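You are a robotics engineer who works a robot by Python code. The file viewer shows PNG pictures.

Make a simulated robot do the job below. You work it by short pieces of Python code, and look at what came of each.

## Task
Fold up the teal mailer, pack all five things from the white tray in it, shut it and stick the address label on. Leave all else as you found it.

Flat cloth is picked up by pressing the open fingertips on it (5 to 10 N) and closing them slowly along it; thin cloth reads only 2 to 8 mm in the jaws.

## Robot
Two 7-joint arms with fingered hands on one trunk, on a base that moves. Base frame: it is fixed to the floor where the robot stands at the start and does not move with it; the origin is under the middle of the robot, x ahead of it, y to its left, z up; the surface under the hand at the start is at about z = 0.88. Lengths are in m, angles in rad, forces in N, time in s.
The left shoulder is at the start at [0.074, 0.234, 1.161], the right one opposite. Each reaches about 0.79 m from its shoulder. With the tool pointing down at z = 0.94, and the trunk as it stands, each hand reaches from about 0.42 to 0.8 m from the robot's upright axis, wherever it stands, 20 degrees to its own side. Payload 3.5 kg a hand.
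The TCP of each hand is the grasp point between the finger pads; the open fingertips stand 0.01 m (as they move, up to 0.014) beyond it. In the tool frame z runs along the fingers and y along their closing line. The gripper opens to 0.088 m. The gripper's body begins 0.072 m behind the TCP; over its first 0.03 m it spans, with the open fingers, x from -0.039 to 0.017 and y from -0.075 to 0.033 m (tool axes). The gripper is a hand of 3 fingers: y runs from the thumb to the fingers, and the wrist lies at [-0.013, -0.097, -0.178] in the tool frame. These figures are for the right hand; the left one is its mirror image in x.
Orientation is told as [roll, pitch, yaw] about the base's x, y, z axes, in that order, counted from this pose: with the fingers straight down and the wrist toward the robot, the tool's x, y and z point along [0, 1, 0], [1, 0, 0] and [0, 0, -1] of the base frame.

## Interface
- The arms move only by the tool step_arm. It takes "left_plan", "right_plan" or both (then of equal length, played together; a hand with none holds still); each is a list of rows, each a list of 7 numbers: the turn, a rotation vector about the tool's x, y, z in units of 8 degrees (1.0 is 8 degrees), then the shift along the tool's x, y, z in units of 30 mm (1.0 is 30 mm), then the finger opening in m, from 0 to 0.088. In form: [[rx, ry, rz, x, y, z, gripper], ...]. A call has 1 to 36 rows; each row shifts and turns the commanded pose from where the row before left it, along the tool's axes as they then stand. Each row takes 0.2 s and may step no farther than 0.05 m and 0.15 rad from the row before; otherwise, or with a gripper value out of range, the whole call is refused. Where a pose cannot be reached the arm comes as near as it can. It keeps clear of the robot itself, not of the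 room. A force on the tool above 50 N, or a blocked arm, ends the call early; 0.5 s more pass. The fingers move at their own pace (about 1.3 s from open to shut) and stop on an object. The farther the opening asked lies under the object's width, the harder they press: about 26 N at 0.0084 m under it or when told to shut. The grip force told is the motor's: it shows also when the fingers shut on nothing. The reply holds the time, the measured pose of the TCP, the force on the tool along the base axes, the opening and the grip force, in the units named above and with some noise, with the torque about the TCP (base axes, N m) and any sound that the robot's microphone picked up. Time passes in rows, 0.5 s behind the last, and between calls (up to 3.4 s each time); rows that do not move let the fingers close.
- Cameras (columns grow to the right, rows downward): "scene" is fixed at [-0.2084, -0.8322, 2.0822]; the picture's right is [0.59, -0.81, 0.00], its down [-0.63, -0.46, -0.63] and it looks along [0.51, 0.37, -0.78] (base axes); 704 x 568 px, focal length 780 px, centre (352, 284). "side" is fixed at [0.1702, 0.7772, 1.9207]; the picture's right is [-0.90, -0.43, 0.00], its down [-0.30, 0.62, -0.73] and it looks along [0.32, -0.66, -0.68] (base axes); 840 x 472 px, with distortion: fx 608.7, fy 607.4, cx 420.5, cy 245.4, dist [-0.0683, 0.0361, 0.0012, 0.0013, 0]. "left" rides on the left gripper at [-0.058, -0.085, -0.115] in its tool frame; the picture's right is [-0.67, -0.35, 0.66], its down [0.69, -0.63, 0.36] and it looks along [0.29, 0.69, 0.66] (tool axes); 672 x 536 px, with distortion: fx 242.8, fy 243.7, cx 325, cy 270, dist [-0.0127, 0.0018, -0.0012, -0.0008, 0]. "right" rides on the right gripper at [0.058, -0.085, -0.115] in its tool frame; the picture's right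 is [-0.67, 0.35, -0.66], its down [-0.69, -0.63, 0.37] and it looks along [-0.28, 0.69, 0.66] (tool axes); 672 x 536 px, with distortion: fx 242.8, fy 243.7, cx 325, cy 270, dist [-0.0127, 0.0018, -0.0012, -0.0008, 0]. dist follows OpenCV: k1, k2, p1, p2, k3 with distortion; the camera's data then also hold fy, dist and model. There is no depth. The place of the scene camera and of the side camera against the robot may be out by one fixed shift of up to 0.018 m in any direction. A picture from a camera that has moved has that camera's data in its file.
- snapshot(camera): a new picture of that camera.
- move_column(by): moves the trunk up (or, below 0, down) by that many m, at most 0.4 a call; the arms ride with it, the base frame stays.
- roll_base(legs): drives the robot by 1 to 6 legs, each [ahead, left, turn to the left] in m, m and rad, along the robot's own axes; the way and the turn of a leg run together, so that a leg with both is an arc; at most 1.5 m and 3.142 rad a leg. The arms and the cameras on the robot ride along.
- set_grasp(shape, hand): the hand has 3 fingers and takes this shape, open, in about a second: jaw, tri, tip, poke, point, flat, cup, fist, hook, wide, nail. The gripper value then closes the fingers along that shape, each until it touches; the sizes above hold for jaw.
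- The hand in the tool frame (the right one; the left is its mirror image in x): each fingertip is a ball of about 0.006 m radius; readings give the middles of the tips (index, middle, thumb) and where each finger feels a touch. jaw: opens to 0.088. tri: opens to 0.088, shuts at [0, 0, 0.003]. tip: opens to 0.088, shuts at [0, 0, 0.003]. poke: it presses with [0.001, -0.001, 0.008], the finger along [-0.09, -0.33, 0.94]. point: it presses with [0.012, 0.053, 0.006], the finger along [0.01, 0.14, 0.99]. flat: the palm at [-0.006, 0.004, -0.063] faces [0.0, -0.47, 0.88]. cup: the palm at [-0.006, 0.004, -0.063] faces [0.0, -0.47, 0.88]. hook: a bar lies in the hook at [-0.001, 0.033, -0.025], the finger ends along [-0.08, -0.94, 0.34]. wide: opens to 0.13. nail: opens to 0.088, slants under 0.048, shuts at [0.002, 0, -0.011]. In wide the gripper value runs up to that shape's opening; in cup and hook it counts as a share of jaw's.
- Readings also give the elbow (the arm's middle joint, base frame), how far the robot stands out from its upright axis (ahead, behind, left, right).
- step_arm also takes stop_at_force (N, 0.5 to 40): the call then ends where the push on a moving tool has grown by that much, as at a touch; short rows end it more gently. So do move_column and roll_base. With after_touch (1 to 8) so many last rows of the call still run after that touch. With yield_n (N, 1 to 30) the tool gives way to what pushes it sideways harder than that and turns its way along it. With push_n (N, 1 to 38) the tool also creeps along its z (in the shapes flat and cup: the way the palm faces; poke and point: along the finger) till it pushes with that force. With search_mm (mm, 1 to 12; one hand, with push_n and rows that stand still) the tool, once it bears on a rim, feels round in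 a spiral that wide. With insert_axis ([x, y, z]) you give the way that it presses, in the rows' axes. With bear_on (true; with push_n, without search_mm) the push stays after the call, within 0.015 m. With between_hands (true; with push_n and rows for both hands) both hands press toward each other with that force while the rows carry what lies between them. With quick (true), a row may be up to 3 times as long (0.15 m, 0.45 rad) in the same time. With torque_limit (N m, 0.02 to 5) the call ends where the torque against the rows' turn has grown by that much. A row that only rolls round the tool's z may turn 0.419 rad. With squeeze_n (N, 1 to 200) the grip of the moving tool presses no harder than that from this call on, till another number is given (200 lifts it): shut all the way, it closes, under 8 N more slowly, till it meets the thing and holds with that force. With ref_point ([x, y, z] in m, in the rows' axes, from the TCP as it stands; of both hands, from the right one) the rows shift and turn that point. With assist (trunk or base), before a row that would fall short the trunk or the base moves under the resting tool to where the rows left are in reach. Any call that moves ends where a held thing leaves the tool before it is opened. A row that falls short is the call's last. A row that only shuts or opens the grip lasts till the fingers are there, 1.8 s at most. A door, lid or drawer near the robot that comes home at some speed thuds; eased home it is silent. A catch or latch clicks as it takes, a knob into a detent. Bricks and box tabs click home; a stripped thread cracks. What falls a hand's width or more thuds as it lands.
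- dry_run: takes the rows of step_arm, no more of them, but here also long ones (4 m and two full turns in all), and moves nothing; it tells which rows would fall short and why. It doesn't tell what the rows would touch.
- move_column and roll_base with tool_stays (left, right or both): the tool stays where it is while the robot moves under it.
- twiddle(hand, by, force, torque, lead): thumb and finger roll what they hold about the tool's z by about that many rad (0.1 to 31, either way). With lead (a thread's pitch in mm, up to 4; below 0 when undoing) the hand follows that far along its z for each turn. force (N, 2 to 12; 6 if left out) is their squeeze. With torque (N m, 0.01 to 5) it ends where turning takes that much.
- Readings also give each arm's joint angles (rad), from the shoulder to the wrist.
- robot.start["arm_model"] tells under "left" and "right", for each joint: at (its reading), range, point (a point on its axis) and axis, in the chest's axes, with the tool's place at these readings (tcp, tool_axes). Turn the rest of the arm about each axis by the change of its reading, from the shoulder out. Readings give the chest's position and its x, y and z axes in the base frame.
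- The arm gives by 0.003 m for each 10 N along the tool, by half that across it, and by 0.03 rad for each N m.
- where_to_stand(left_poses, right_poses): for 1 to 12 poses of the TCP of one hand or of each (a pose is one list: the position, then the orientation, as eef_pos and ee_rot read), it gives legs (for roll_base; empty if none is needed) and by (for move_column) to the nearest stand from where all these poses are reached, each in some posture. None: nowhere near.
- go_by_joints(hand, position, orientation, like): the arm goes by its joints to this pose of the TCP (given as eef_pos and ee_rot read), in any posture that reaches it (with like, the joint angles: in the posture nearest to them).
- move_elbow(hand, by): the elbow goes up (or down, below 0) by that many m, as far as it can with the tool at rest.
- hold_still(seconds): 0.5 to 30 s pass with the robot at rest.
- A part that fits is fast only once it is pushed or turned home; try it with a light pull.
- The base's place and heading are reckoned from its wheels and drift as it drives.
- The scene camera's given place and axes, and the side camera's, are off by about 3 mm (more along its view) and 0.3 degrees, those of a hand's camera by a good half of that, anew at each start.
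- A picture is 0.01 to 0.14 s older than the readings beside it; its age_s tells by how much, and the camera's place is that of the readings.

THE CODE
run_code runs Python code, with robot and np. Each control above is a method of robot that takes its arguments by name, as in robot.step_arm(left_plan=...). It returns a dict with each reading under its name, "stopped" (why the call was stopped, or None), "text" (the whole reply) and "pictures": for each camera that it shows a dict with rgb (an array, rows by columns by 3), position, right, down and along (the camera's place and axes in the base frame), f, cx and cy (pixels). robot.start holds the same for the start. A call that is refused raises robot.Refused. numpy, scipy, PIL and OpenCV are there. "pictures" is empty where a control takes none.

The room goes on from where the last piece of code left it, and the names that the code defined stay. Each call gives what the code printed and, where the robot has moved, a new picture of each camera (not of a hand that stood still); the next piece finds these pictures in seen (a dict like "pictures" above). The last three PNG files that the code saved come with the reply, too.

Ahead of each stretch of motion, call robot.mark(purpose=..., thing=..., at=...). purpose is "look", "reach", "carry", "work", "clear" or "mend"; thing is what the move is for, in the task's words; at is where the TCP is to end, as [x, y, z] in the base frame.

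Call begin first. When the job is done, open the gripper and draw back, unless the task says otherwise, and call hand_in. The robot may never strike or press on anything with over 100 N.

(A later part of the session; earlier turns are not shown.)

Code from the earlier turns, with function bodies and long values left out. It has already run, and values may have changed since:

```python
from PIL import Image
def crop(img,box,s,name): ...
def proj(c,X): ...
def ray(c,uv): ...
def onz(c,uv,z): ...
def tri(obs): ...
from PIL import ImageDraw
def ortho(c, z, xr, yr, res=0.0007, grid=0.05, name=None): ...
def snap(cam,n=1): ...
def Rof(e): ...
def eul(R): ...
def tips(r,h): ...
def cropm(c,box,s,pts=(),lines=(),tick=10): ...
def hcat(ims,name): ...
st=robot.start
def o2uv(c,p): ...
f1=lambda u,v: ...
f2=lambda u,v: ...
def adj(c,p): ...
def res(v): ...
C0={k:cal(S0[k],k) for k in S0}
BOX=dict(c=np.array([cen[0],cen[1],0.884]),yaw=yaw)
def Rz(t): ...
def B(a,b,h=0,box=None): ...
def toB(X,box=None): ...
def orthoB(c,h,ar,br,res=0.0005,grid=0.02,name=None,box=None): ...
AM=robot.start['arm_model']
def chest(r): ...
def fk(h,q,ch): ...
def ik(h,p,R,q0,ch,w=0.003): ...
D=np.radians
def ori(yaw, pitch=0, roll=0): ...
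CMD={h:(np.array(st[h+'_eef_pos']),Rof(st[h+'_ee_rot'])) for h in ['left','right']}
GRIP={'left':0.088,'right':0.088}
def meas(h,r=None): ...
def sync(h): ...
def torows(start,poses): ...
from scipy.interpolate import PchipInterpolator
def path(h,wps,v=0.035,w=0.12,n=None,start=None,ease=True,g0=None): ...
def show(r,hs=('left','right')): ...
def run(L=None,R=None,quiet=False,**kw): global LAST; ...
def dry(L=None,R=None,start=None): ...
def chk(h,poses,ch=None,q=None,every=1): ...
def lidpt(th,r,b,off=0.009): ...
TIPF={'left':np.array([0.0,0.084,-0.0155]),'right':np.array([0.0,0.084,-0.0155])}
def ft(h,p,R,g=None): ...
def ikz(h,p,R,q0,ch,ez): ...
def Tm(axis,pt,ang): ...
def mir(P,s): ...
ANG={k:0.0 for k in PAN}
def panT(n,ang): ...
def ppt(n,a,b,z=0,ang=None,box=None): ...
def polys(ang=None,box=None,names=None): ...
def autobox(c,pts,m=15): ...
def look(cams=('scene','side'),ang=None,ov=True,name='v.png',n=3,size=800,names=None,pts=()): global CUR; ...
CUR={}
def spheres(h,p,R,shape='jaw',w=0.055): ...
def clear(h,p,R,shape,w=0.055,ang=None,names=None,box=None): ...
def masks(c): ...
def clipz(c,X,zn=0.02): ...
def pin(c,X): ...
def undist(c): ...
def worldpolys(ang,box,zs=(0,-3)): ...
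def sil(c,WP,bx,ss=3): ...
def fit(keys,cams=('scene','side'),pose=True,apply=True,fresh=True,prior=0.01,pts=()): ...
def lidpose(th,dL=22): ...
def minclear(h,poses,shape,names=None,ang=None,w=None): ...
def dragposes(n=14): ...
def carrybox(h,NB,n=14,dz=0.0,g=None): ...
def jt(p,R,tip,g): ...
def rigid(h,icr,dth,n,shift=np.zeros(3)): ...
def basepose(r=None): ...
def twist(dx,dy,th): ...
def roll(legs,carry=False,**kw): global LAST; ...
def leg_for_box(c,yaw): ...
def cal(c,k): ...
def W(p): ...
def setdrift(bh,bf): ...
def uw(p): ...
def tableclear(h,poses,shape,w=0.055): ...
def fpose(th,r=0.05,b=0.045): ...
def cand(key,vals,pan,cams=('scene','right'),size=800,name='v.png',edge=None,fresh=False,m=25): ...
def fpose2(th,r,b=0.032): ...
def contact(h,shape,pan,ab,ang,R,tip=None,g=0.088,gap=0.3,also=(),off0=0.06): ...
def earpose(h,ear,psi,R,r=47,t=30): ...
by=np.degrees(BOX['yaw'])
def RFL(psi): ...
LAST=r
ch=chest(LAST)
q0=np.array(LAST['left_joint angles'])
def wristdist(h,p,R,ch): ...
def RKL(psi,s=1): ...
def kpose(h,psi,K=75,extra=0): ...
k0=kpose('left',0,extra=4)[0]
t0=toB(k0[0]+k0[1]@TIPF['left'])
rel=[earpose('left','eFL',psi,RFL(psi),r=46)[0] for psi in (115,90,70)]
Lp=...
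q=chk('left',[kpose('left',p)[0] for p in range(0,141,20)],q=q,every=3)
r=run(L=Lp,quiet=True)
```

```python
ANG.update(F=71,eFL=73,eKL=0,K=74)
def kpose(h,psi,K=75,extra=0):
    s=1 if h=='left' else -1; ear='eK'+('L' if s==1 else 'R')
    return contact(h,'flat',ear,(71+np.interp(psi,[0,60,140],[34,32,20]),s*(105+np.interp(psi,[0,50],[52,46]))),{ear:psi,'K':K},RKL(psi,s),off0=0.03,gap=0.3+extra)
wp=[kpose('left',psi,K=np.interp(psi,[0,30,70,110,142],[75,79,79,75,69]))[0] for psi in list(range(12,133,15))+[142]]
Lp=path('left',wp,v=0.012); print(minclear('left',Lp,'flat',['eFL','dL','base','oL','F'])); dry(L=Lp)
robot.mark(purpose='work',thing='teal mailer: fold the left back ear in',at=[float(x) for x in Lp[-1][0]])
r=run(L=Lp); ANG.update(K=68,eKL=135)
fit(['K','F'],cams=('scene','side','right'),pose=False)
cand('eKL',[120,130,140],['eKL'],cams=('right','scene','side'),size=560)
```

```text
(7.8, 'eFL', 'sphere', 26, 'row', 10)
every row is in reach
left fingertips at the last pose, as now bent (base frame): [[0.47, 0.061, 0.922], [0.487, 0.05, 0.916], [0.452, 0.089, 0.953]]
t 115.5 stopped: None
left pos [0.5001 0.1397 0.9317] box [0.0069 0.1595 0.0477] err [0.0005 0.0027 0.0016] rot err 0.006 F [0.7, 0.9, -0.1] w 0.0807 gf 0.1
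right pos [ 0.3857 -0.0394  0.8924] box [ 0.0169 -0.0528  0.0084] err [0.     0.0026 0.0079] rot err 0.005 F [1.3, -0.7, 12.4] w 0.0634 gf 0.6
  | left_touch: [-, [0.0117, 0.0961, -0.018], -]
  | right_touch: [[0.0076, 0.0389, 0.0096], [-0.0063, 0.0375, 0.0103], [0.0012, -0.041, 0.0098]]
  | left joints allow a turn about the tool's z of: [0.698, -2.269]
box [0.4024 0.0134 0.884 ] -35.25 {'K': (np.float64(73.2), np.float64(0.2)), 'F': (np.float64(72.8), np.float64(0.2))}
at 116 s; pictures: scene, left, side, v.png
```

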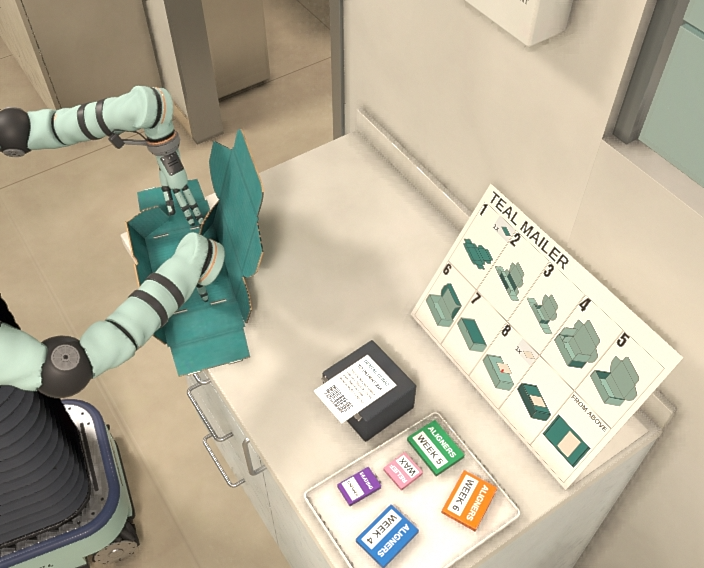

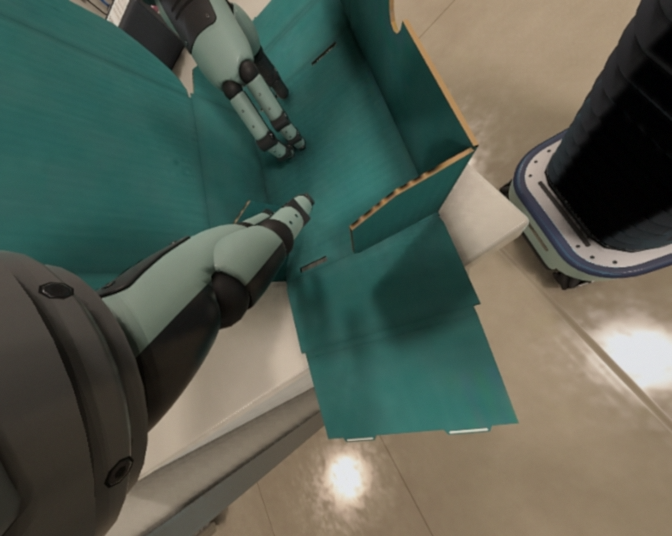

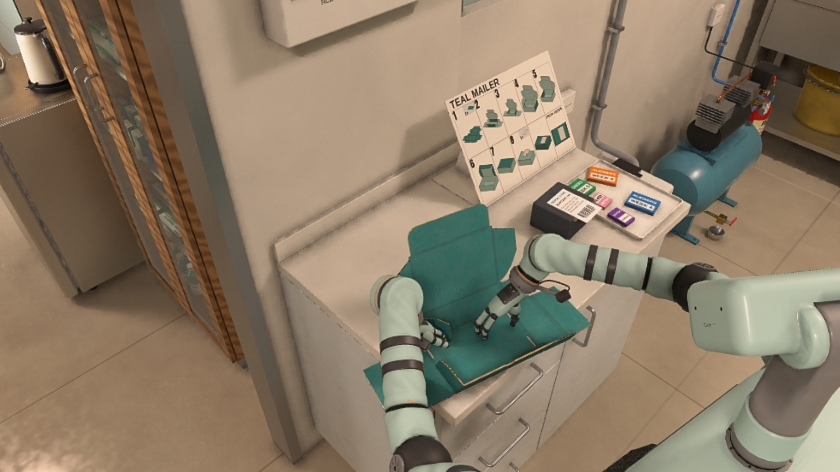

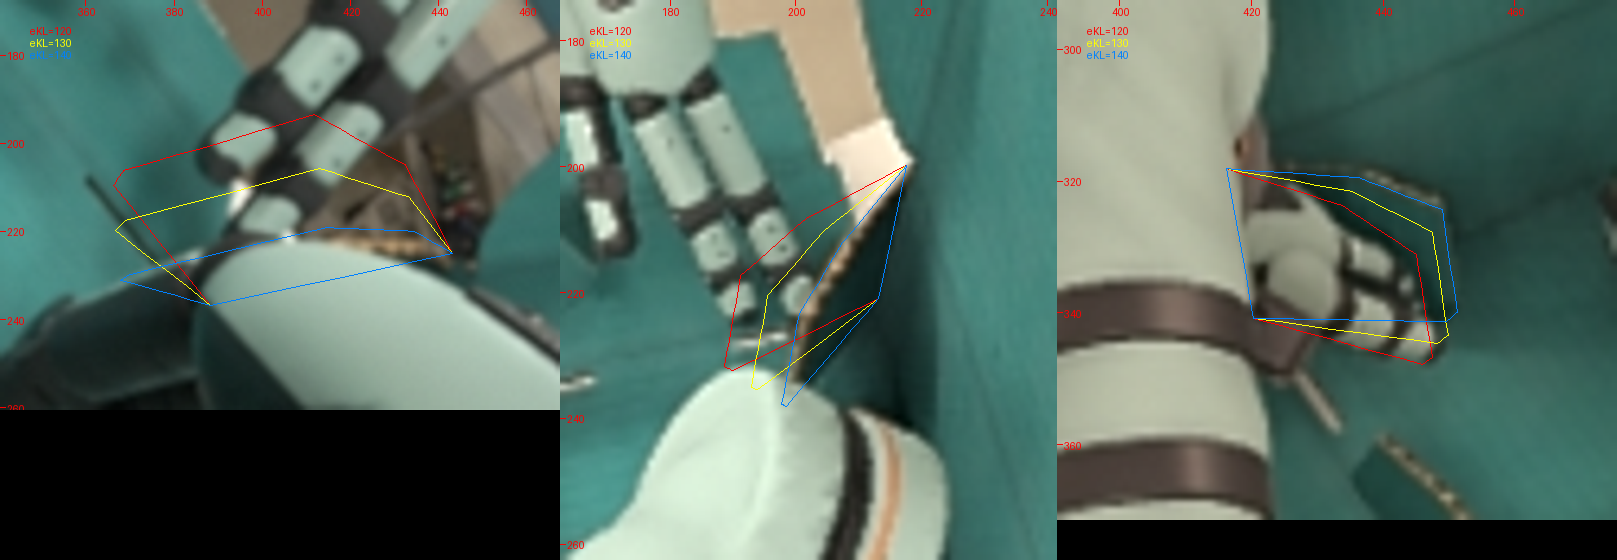

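```python
def drawhand(c,h,p,R,shape,w,size=700):
    cc,rr=spheres(h,p,R,shape,w); sel=[i for i in range(len(cc)) if i not in(1,)]
    bx=autobox(c,[cc[sel]],25); s=size/max(bx[2]-bx[0],bx[3]-bx[1]); im=cropm(c,bx,s,tick=0); d=ImageDraw.Draw(im)
    for i in range(len(cc)):
        u,v=(proj(c,cc[i])-np.array(bx[:2])+.5)*s; pr=rr[i]/((cc[i]-c['position'])@c['along'])*c['f']*s
        d.ellipse([u-pr,v-pr,u+pr,v+pr],outline=(255,255,0))
    return im
CUR['left']=cal(snap('left',3),'left')
hcat([drawhand(C0['side'],'right',*meas('right',st),'jaw',0.088),drawhand(C0['scene'],'left',*meas('left',st),'jaw',0.088)],'c1.png')
hcat([drawhand(CUR['left'],'right',*meas('right'),'jaw',0.065),drawhand(CUR['side'],'right',*meas('right'),'jaw',0.065)],'c2.png')
```

```text
at 116 s; pictures: c1.png, c2.png
```

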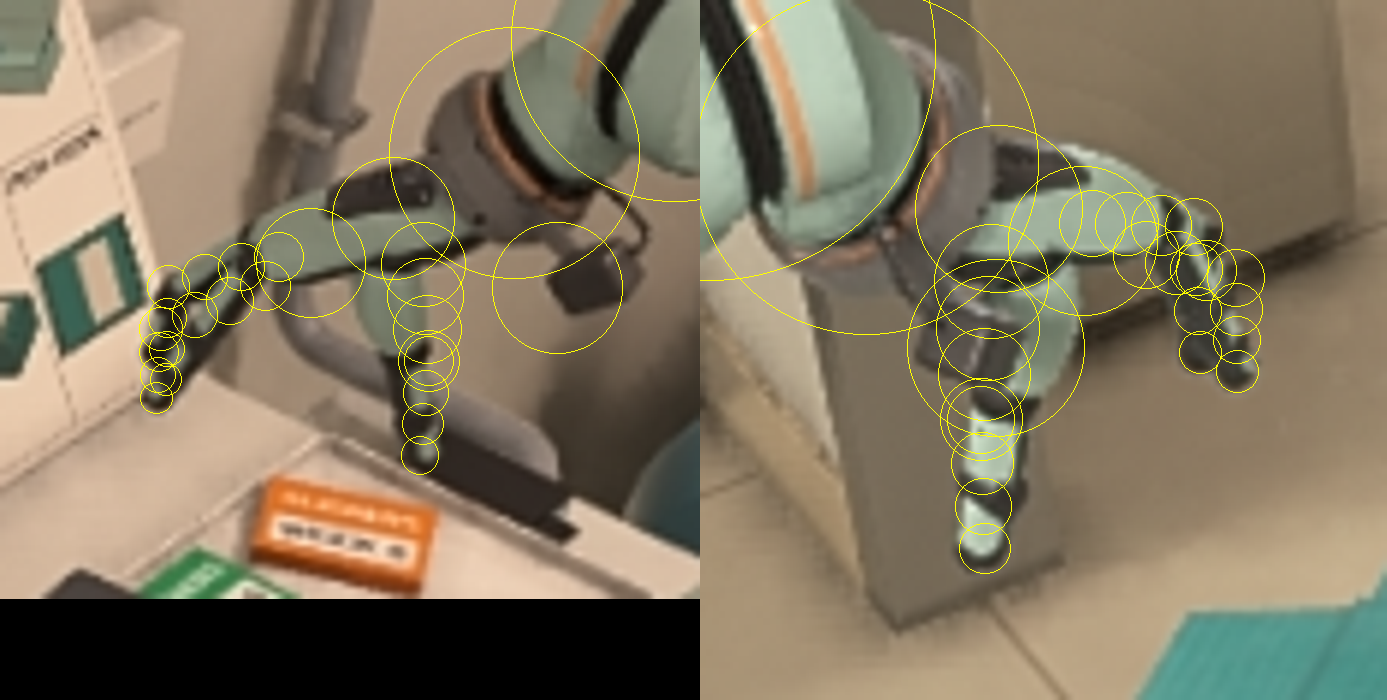

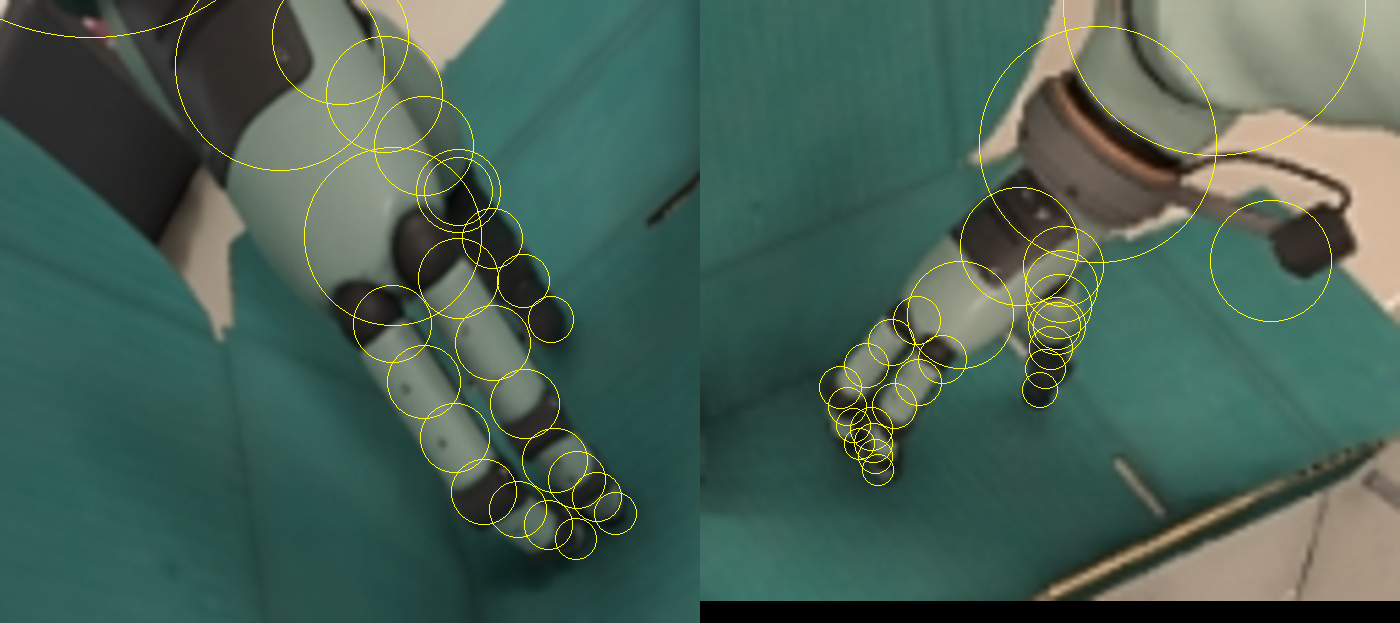

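```python
def spheres(h,p,R,shape='jaw',w=0.055):
    S=[((-0.013,-0.055,-0.122),0.038),((-0.013,-0.097,-0.178),0.052),((0.064,-0.096,-0.123),0.021),((-0.005,-0.02,-0.092),0.021),((-0.003,0.003,-0.072),0.017)]
    def cap(a,b,r0,r1,n=7):
        for t in np.linspace(0,1,n): S.append((tuple(np.array(a)*(1-t)+np.array(b)*t),r0*(1-t)+r1*t))
    if shape=='jaw':
        y=w/2+0.006; k=np.interp(w,[0,0.088],[0.014,0.003])
        m=(0.007,0.008+y/2+k,-0.028); cap((0.008,0.016,-0.058),m,0.009,0.008,4); cap(m,(0.005,y,0.003),0.008,0.006,4)
        m=(-0.011,y*0.5+0.026,-0.036); cap((-0.011,0.016,-0.064),m,0.009,0.008,4); cap(m,(-0.009,y,0.003),0.008,0.006,4)
        m=(0.003,-0.017-y*0.5,-0.04); cap((0.004,-0.027,-0.075),m,0.014,0.011,4); cap(m,(0,-y,0.002),0.009,0.007,4)
    else:
        cap((0.008,0.018,-0.058),(0.0087,0.08,-0.018),0.009,0.006); cap((-0.011,0.018,-0.06),(-0.009,0.0895,-0.016),0.009,0.006)
        cap((0.02,-0.025,-0.085),(0.028,0.01,-0.06),0.015,0.011,4); cap((0.028,0.01,-0.06),(0.034,0.047,-0.039),0.009,0.007,4)
    c=np.array([s[0] for s in S],float)
    if h=='left': c[:,0]*=-1
    return p+c@R.T,np.array([s[1] for s in S])
from scipy.optimize import minimize
def chain(th):
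    P=[np.array([108.5,-1.5])]; a=0
    for t,L in zip(th,(64,8,65)):
        a+=t; P.append(P[-1]+L*np.array([np.cos(a),np.sin(a)]))
    return np.array(P)
def hand2d(fb,fh,P,w):
    """finger tip centre (mm), pitch P, opening w -> circles"""
    R=ori(-90,P); tip=np.array([0,w/2+0.006,0.003]); p=np.array([0,fb,fh])/1000-R@tip
    c,r=spheres('left',p,R,'jaw',w); c=c[:,1:]*1000; r=r*1000
    cs=[c[3:5]];rs=[r[3:5]]
    for i0 in (5,13,21):
        for j in range(7): cs.append(np.linspace(c[i0+j],c[i0+j+1],3)); rs.append(np.linspace(r[i0+j],r[i0+j+1],3))
    return np.vstack(cs),np.concatenate(rs)
def segd(c,a,b):
    d=b-a; t=np.clip((c-a)@d/(d@d),0,1); return np.linalg.norm(c-(a+t[:,None]*d),axis=1)
def sim(keys,law,earh=65,plot='s.png',sub=10):
    th=np.zeros(3); out=[]
    K=np.array(keys,float); T_=np.linspace(0,len(K)-1,(len(K)-1)*sub*2+1); Kp=PchipInterpolator(np.arange(len(K)),K)
    for t in T_:
        fb,fh,P,w=Kp(t); c,r=hand2d(fb,fh,P,w/1000); t0=th.copy()
        def E(x):
            C=chain(x); e=law(x).sum()+0.012*np.sqrt((x-t0)**2+1e-4).sum()
            for i in range(3): e+=0.5*0.002*(np.maximum(0,r+1.5-segd(c,C[i],C[i+1]))**2).sum()
            e+=0.5*0.6*max(0,x[0]-np.pi/2)**2+5*(np.minimum(0,x)**2).sum()+5*(np.maximum(0,x-D(135))**2).sum()
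            if x[0]>1.2:
                ec=np.array([[C[1][0]-3.5,earh-1.5]])
                for i in (1,2): e+=0.5*0.0002*(np.maximum(0,3-segd(ec,C[i],C[i+1]))**2).sum()
            e+=0.5*0.002*min(0,C[3][1])**2
            return e
        th=minimize(E,th,method='L-BFGS-B',bounds=[(a-0.12,a+0.12) for a in th]).x; out.append((t,th.copy(),c,r))
    ims=[]
    for (t,th,c,r) in out[::sub*2]:
        im=Image.new('RGB',(270,260),'white'); d=ImageDraw.Draw(im); f=lambda p:((280-p[0])*1.0,(190-p[1])*1.0)
        d.line([f((0,-1.5))]+[f(p) for p in chain(th)],fill=(0,128,128),width=3); d.line([f((105,0)),f((105,earh))],fill=(255,128,0))
        for x,rr in zip(c,r): u,v=f(x); d.ellipse([u-rr,v-rr,u+rr,v+rr],outline=(90,90,90))
        d.text((3,3),'%d: %s'%(t,np.degrees(th).round()),fill=(0,0,0)); ims.append(im)
    o=Image.new('RGB',(270*5,260*((len(ims)+4)//5)),'white')
    for i,im in enumerate(ims): o.paste(im,(270*(i%5),260*(i//5)))
    o.save(plot)
law1=lambda x:0.5*0.09*np.minimum(x,1.1)**2+0.099*np.maximum(x-1.1,0)
law2=lambda x:0.04*np.sqrt(x**2+0.003)+0.5*0.04*x**2
KEYS=[(226,-42,45,60),(222,0,45,60),(206,42,45,60),(176,80,47,60),(138,102,50,60),(106,108,50,58),(84,102,48,56),(69,85,40,58),(64,64,28,54),(67,45,16,46),(77,32,6,32),(88,28,0,19),(92.5,28,0,11)]
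sim(KEYS,law1,plot='s1.png'); sim(KEYS,law2,plot='s2.png')
```

```text
at 116 s; pictures: s1.png, s2.png
```

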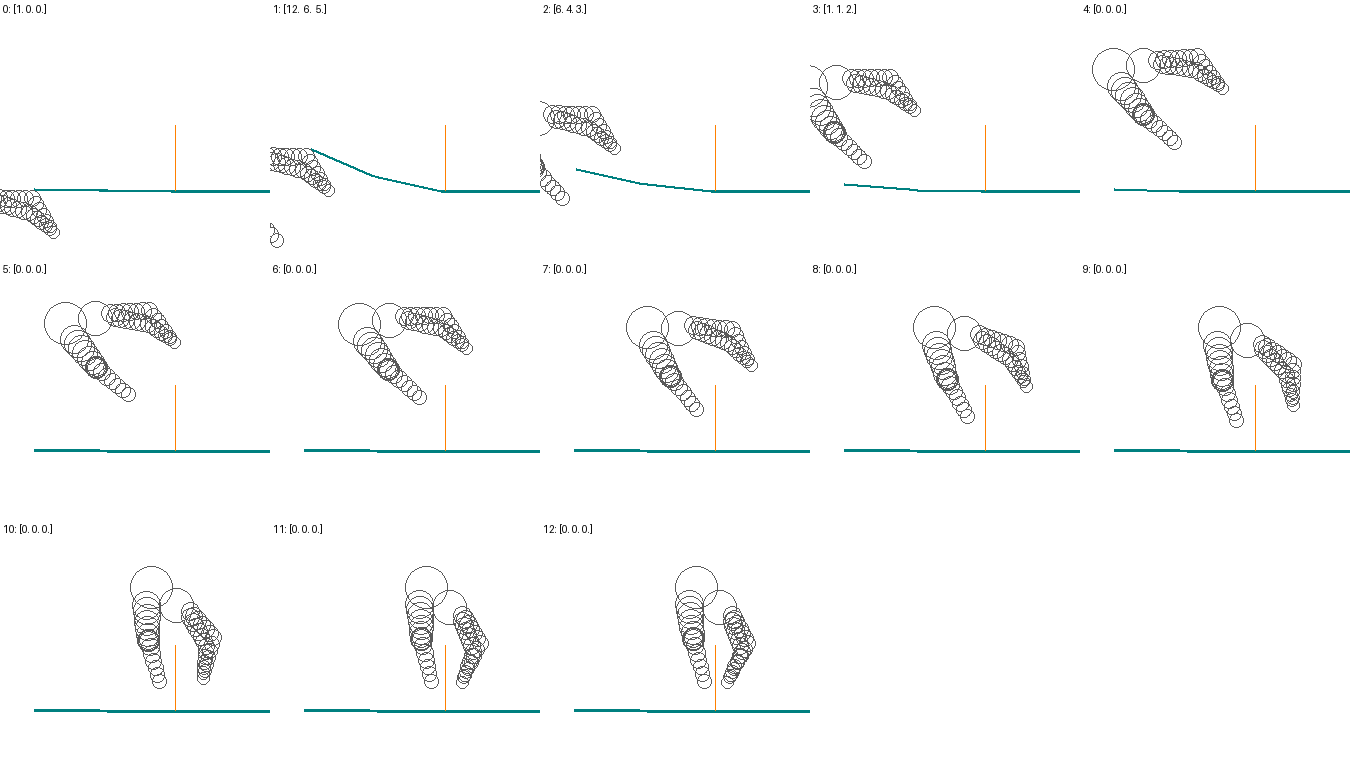

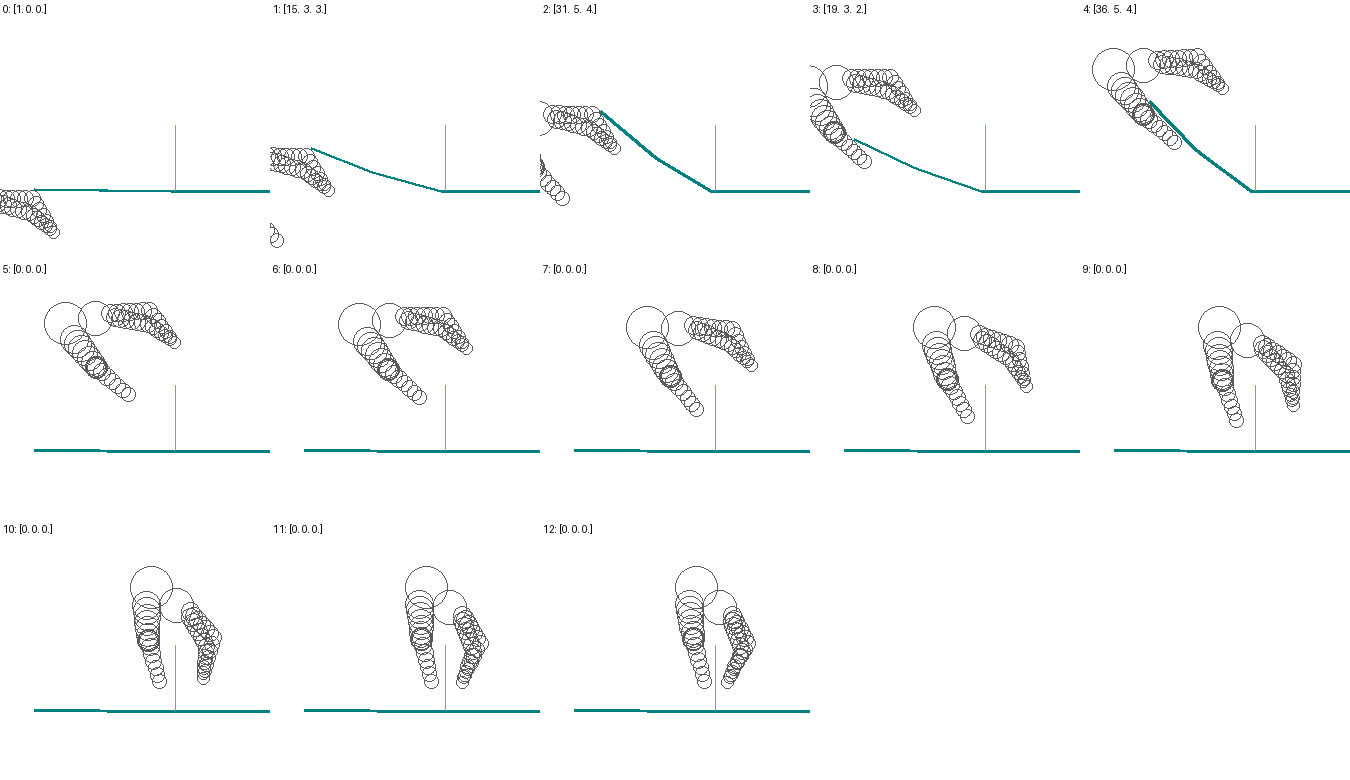

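```python
KEYS=[(200,-44,42,56),(200,-2,42,56),(190,36,42,56),(168,68,44,56),(140,88,47,56),(110,100,50,56),(86,100,48,55),(70,85,40,56),(65,64,28,52),(68,45,16,45),(78,32,6,31),(88,28,0,19),(92.5,28,0,11)]
sim(KEYS,law1,plot='s1.png'); sim(KEYS,law2,plot='s2.png')
```

```text
at 116 s; pictures: s1.png, s2.png
```

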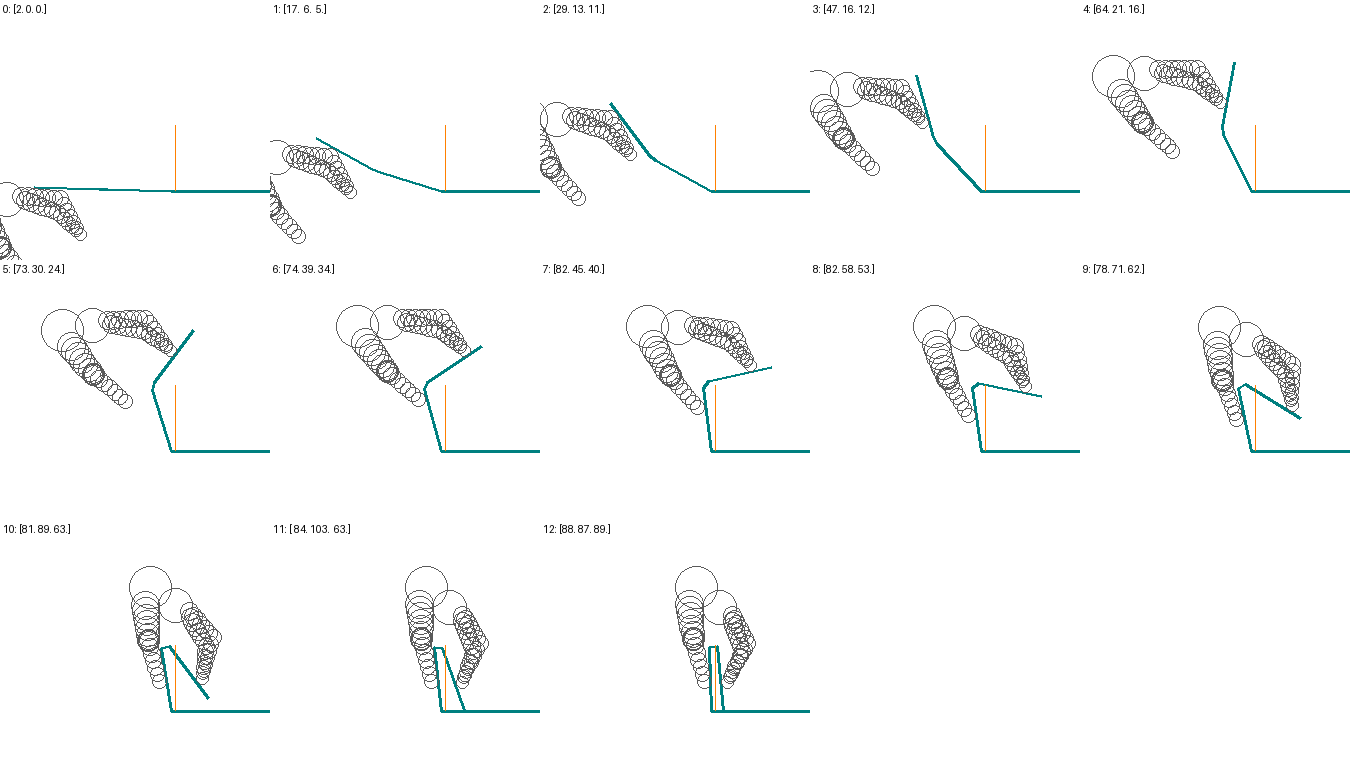

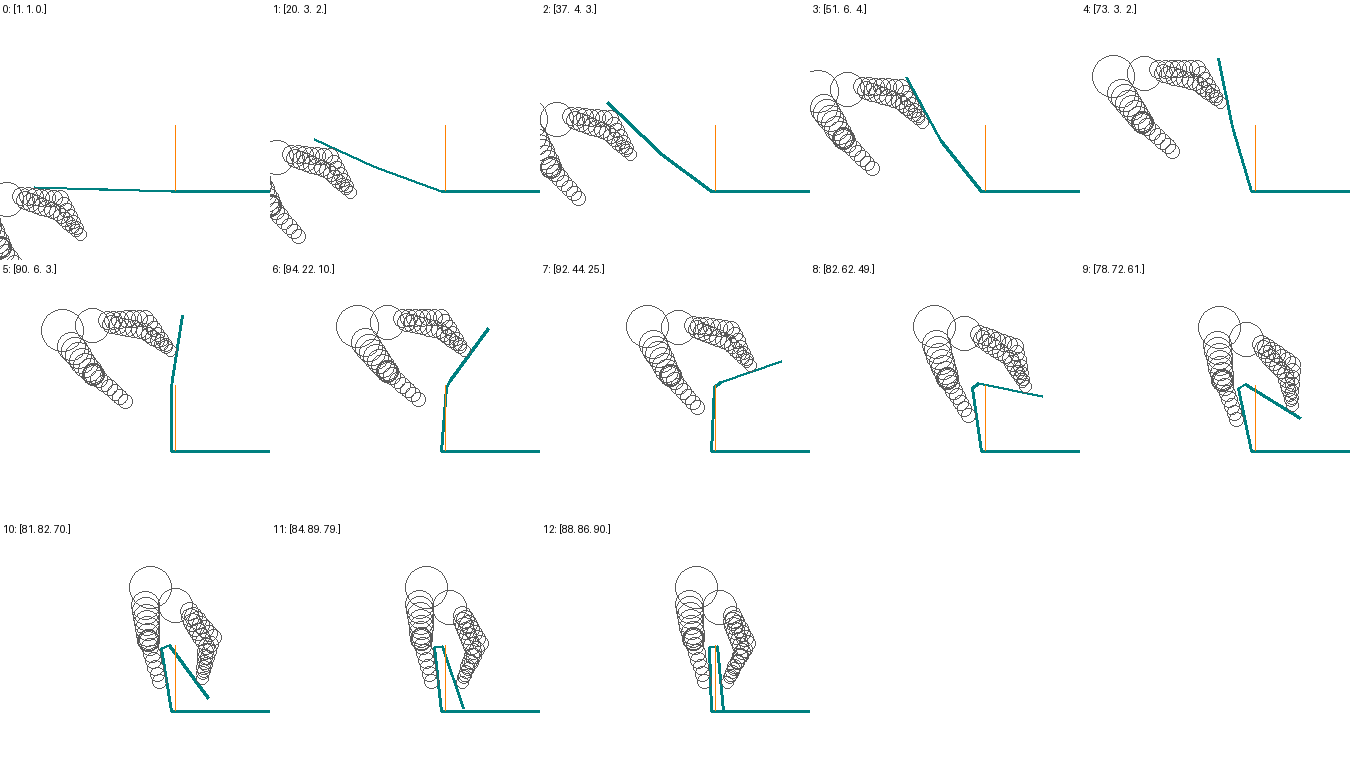

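```python
KEYS=[(200,-44,42,52),(200,-2,42,52),(190,36,42,52),(168,68,44,52),(140,88,47,52),(110,100,50,52),(86,100,48,52),(70,85,40,47),(65,64,28,45),(68,45,16,38),(78,32,6,26),(88,28,0,16),(93.5,28,0,11)]
ANG.update(K=73,F=72,eKL=80,eFL=73,lid=1)
rel=[kpose('left',psi,K=73)[0] for psi in (120,95,72)]
RD=ori(by-78,-6,14)
def dpose(K,extra=0): return contact('left','flat','dL',(208,137),{'K':K},RD,off0=0.04,gap=0.3+extra)
d0=dpose(73,5)[0]; d1=dpose(88)[0]; t0=toB(d0[0]+RD@TIPF['left']); t1=toB(d1[0]+RD@TIPF['left']); print(t0,t1)
Lp1=path('left',rel+[ft('left',B(0.06,0.18,0.09),ori(by-76,-10,10)),ft('left',B(t0[0]-0.005,0.178,t0[2]-0.005),RD),d0],v=0.022)
print(minclear('left',Lp1[4:],'flat',['dL','eKL','lid','eFL']))
Lp1+=path('left',[d1],v=0.012,start=d0[:2])
RN=ori(by-45,-22)
def npose(F,extra=0): return contact('left','flat','F',(-71-50,75),{'F':F},RN,gap=0.3+extra)[0]
n0=npose(72,4); n1=npose(92); tn=toB(n0[0]+RN@TIPF['left']); print(tn)
ANG['K']=81
Lp2=path('left',[ft('left',B(t1[0]+0.016,0.15,t1[2]),RD),ft('left',B(t1[0]+0.012,0.18,t1[2]-0.003),RD),ft('left',B(0.02,0.185,0.125),ori(by-70,-12,8)),ft('left',B(tn[0]+0.005,0.10,0.092),ori(by-50,-22)),n0],v=0.026,start=d1[:2])
print(minclear('left',Lp2[4:],'flat',['dL','eKL','lid','eFL','F']))
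Lp2+=path('left',[n1],v=0.008,start=n0[:2],ease=False)
print(clear('right',*meas('right'),'jaw',0.065,ang=dict(K=88,lid=2,F=92),names=['lid','dR','tuck','F','eFR']))
q=chk('left',Lp1+Lp2,every=6)
def rollpose(h,k,yaw,a=-0.008):
    s=1 if h=='left' else -1; fb,fh,P,w=k; R=ori(by-s*yaw,P); tip=np.array([0.002*s,w/2000+0.006,0.003])
    return (B(a,s*fb/1000,fh/1000)-R@tip,R,w/1000)
YAWS=[40,42,48,56,65,73,78,84,88,90,90,90,90]
RP_=[rollpose('left',k,y) for k,y in zip(KEYS,YAWS)]
pre=[(RP_[0][0]+Rz(BOX['yaw'])@np.array(d),RP_[0][1],0.052) for d in [(-0.085,0.03,0.08),(-0.075,0.03,0.0)]]
q=chk('left',pre+RP_,q=q); print(tableclear('left',pre+RP_,'jaw'))
```

```text
[0.1155 0.1425 0.1283] [0.0748 0.1402 0.1354]
(4.4, 'dL', 'sphere', 10, 'row', 8)
[-0.1059  0.075   0.0397]
(1.1, 'F', 'sphere', 18, 'row', 10)
{'lid': (11.8, 0), 'dR': (0.9, 1), 'tuck': (27.4, 1), 'F': (55.9, 2), 'eFR': (49.5, 2)}
0 err 0.000 0.00 [ 0.94  0.24 -0.31  1.13  1.43 -2.04 -0.09] elbow [0.357 0.4   1.067]
6 err 0.000 0.00 [ 0.91  0.42 -0.14  1.18  1.53 -1.98 -0.48] elbow [0.381 0.452 1.076]
12 err 0.000 0.00 [ 1.14  0.35 -0.12  0.83  1.45 -1.78 -0.73] elbow [0.393 0.399 1.131]
18 err 0.000 0.00 [ 0.99  0.38 -0.13  1.17  1.54 -1.94 -0.51] elbow [0.386 0.431 1.093]
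24 err 0.000 0.00 [ 0.85  0.54 -0.19  1.46  1.72 -2.12 -0.12] elbow [0.387 0.492 1.076]
30 err 0.000 0.00 [ 0.79  0.66 -0.53  1.98  1.85 -2.22  0.8 ] elbow [0.386 0.525 1.074]
36 err 0.000 0.00 [ 0.73  0.55 -0.68  2.    1.64 -2.17  1.01] elbow [0.363 0.508 1.041]
38 err 0.000 0.00 [ 0.76  0.54 -0.67  1.95  1.65 -2.18  0.99] elbow [0.367 0.5   1.047]
0 err 0.000 0.00 [ 0.02 -0.    0.36  1.86  1.67 -1.42 -0.82] elbow [0.135 0.52  0.928]
1 err 0.000 0.00 [ 0.06 -0.05  0.42  1.55  1.73 -1.39 -1.14] elbow [0.141 0.502 0.929]
2 err 0.000 0.00 [ 0.28 -0.06  0.41  1.31  1.62 -1.26 -1.21] elbow [0.193 0.463 0.941]
3 err 0.000 0.00 [ 0.28 -0.03  0.37  1.45  1.6  -1.32 -1.03] elbow [0.197 0.47  0.941]
4 err 0.000 0.00 [ 0.32  0.04  0.32  1.5   1.66 -1.42 -0.89] elbow [0.218 0.477 0.946]
5 err 0.000 0.00 [ 0.39  0.09  0.27  1.47  1.79 -1.52 -0.83] elbow [0.242 0.475 0.955]
6 err 0.000 0.00 [ 0.48  0.11  0.24  1.37  1.93 -1.63 -0.84] elbow [0.265 0.463 0.968]
7 err 0.000 0.00 [ 0.57  0.11  0.21  1.24  2.05 -1.72 -0.87] elbow [0.283 0.444 0.982]
8 err 0.000 0.00 [ 0.63  0.1   0.16  1.16  2.06 -1.76 -0.86] elbow [0.294 0.43  0.994]
9 err 0.000 0.00 [ 0.73  0.12  0.09  1.07  2.01 -1.83 -0.83] elbow [0.312 0.417 1.013]
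10 err 0.000 0.00 [ 0.8   0.15 -0.01  1.03  1.91 -1.87 -0.77] elbow [0.326 0.408 1.029]
11 err 0.000 0.00 [ 0.84  0.16 -0.1   1.04  1.78 -1.89 -0.7 ] elbow [0.333 0.401 1.04 ]
12 err 0.000 0.00 [ 0.87  0.17 -0.18  1.07  1.68 -1.91 -0.61] elbow [0.336 0.396 1.045]
13 err 0.000 0.00 [ 0.89  0.17 -0.23  1.08  1.63 -1.94 -0.55] elbow [0.339 0.394 1.05 ]
14 err 0.000 0.00 [ 0.89  0.18 -0.23  1.08  1.63 -1.94 -0.56] elbow [0.34  0.395 1.05 ]
(np.float64(0.025), 'sphere', 28, 'row', 12)
at 116 s; pictures: none, as the robot has not moved
```

```python
d1=dpose(87)[0]
Lp1=Lp1[:-6]; Lp1=path('left',rel+[ft('left',B(0.06,0.18,0.09),ori(by-76,-10,10)),ft('left',B(t0[0]-0.005,0.178,t0[2]-0.005),RD),d0],v=0.022)+path('left',[d1],v=0.012,start=d0[:2])
robot.mark(purpose='work',thing='teal mailer: stand the back wall upright',at=[float(x) for x in d1[0]])
r=run(L=Lp1,quiet=True); print(r['stopped'],r['left_ft_force']); ANG.update(K=86)
fit(['K','F'],cams=('scene','side','right'),pose=False)
Lp2=path('left',[ft('left',B(t1[0]+0.012,0.146,t1[2]),RD),ft('left',B(t1[0]+0.02,0.18,t1[2]-0.003),RD),ft('left',B(0.02,0.185,0.125),ori(by-70,-12,8)),ft('left',B(tn[0]+0.002,0.10,0.092),ori(by-50,-22)),n0],v=0.022)+path('left',[n1],v=0.008,start=n0[:2],ease=False)
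robot.mark(purpose='work',thing='teal mailer: stand the front wall upright',at=[float(x) for x in n1[0]])
if not r['stopped']:
    r=run(L=Lp2,quiet=True); print(r['stopped'],r['left_ft_force']); ANG.update(F=90,K=80)
    fit(['K','F'],cams=('scene','side','right'),pose=False)
    look(('scene','right'))
```

```text
None [1.3, 0.5, 0.8]
box [0.4024 0.0134 0.884 ] -35.25 {'K': (np.float64(88.4), np.float64(0.2)), 'F': (np.float64(72.8), np.float64(0.2))}
None [2.8, 5.7, 14.7]
box [0.4024 0.0134 0.884 ] -35.25 {'K': (np.float64(80.3), np.float64(0.2)), 'F': (np.float64(96.2), np.float64(0.2))}
at 125 s; pictures: scene, left, side, v.png
```

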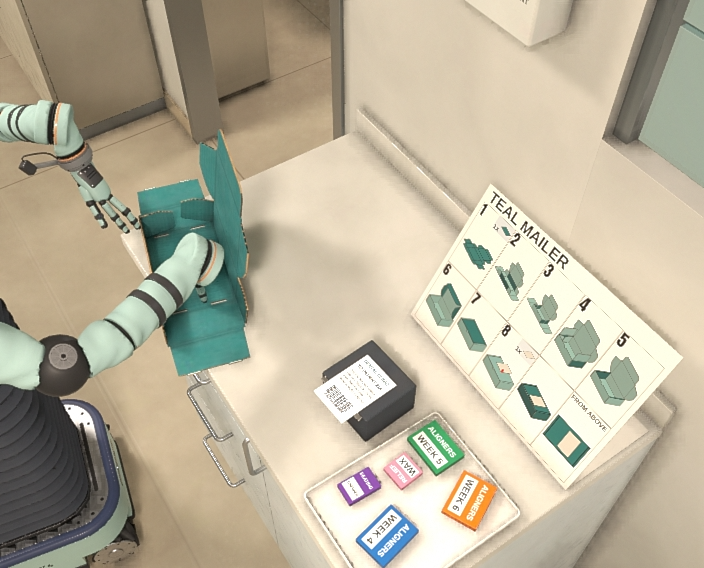

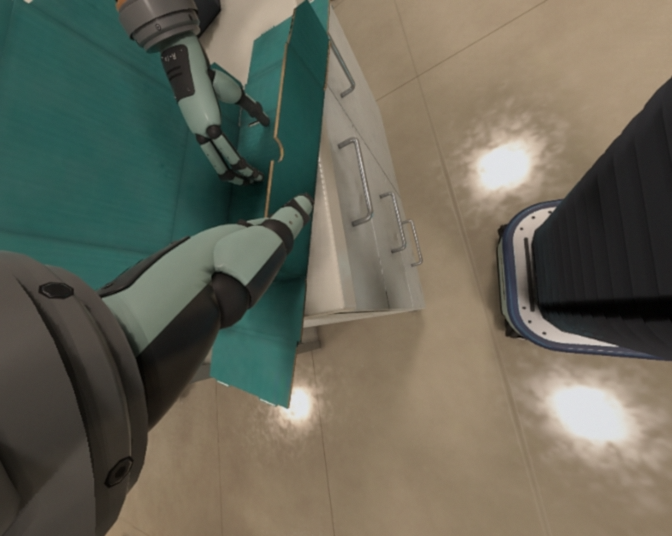

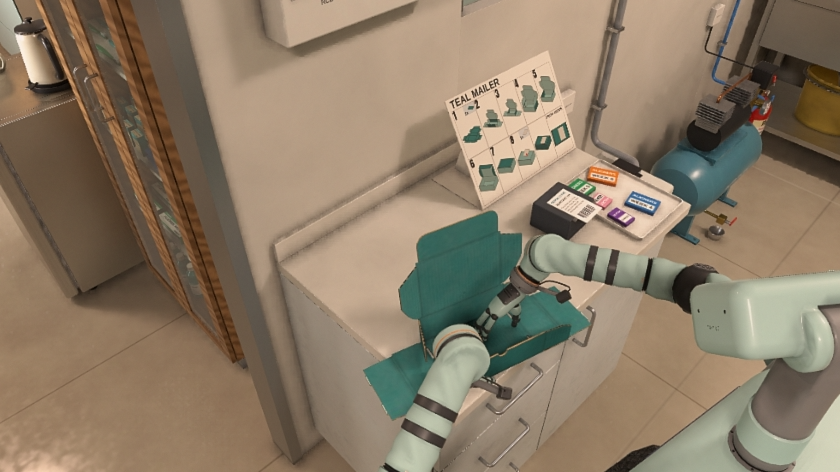

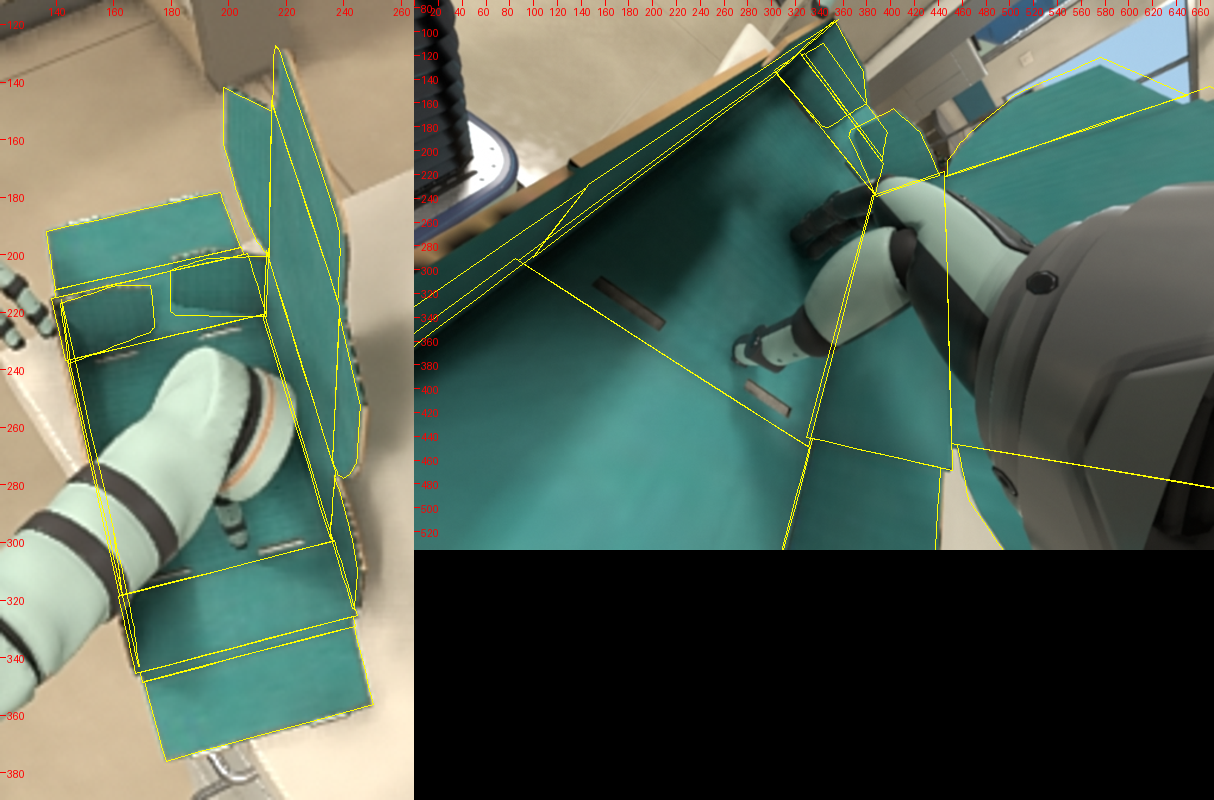

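```python
print(LAST['text']); print(toB(tips(LAST,'left')),CMD['left'][0])
r=robot.snapshot(camera='side'); print(r['left_ft_force'],r.get('left_touch'),r['right_ft_force'],r['time_s'])
crop(CUR['side']['rgb'],(380,250,600,440),5,'c1.png'); crop(CUR['scene']['rgb'],(0,80,260,400),4,'c2.png')
```

```text
time_s: 125.1
left_eef_pos: [0.3596, 0.2113, 0.9577]
left_ee_rot: [0.009, 0.338, -1.388]
left_ft_force: [2.8, 5.7, 14.7]
left_torque: [-1.38, -0.45, 0.39]
left_grip_width: 0.0
left_gripper_force: 0.1
left_shape: flat
left_fingertips: [[-0.0099, 0.0822, -0.0208], [0.0093, 0.0926, -0.0244], [-0.0347, 0.0472, -0.0399]]
left_touch: [-, [0.011, 0.0995, -0.0231], -]
left_joint angles: [0.712, 0.527, -0.611, 2.005, 1.635, -2.211, 0.997]
left_elbow: [0.3583, 0.5024, 1.0362]
right_eef_pos: [0.3851, -0.0396, 0.8921]
right_ee_rot: [-0.03, 0.001, 0.913]
right_ft_force: [-2.5, 1.3, 10.8]
right_torque: [0.05, 0.02, 0.03]
right_grip_width: 0.0644
right_gripper_force: 0.8
right_shape: jaw
right_fingertips: [[0.0064, 0.0376, 0.0024], [-0.0094, 0.0377, 0.0031], [0.0, -0.0379, 0.0035]]
right_touch: [[0.0095, 0.0402, 0.0092], [-0.0054, 0.0378, 0.0103], [0.0028, -0.0426, 0.0091]]
right_joint angles: [0.979, 0.6, -0.876, 1.166, 1.923, -1.272, -0.625]
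right_elbow: [0.0447, -0.121, 1.0997]
left joints allow a turn about the tool's z of: [1.745, -2.094]
trunk travel left (down, up): [-0.307, 0.148]
robot x, y, heading: [-0.0266, 0.3279, -0.537]
stands out: [0.594, 0.258, 0.424, 0.422]
chest position: [-0.0389, 0.333, 1.2321]
chest axes: [[0.8587, -0.5092, -0.0582], [0.51, 0.8602, -0.001], [0.0506, -0.0288, 0.9983]]
[[-0.0958  0.0708  0.066 ]
 [-0.0745  0.0768  0.0661]
 [-0.1323  0.0716  0.0954]] [0.3607 0.2072 0.9502]
Traceback (most recent call last):
  File "code58", line 3, in <module>
    r=robot.snapshot(camera='side'); print(r['left_ft_force'],r.get('left_touch'),r['right_ft_force'],r['time_s'])
                                           ~^^^^^^^^^^^^^^^^^
KeyError: 'left_ft_force'
at 125 s; pictures: none, as the robot has not moved
```

```python
p,R=CMD['left']
Lp=path('left',[(p+np.array([0,0,0.036]),R),(p+np.array([0,0,0.04])+Rz(BOX['yaw'])@np.array([-0.02,0.06,0]),ori(by-43,0)),(pre[0][0],pre[0][1],0.088)],v=0.025)
ANG.update(F=85); print(minclear('left',Lp[3:],'flat'))
robot.mark(purpose='reach',thing='teal mailer: under the left side panel',at=[float(x) for x in RP_[0][0]])
r=run(L=Lp)
LAST=robot.set_grasp(shape='jaw',hand='left'); GRIP['left']=0.088; print(LAST['left_fingertips'])
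ANG.update(F=81); fit(['K','F'],cams=('scene','side','left'))
look(('left','right'))
```

```text
(33.3, 'F', 'sphere', 18, 'row', 0)
t 128.8 stopped: None
left pos [0.4499 0.2804 0.902 ] box [-0.1153  0.2455  0.018 ] err [-0.0008  0.0011  0.0012] rot err 0.001 F [-0.7, 0.1, -0.9] w 0.0 gf 0.0
right pos [ 0.3863 -0.0405  0.8928] box [ 0.018  -0.0533  0.0088] err [0.0006 0.0015 0.0083] rot err 0.005 F [-1.4, 1.8, 11.5] w 0.0645 gf 0.6
  | right_touch: [[0.0091, 0.042, 0.0089], [-0.0055, 0.0379, 0.0093], [0.0039, -0.0434, 0.0088]]
  | left joints allow a turn about the tool's z of: [6.283, -0.698]
[[-0.0045, 0.0513, 0.0016], [0.0093, 0.0532, 0.0028], [-0.0107, -0.0428, 0.0041]]
box [0.4029 0.0133 0.884 ] -35.68 {'K': (np.float64(80.5), np.float64(0.3)), 'F': (np.float64(83.8), np.float64(1.9))}
at 130 s; pictures: scene, left, side, v.png
```

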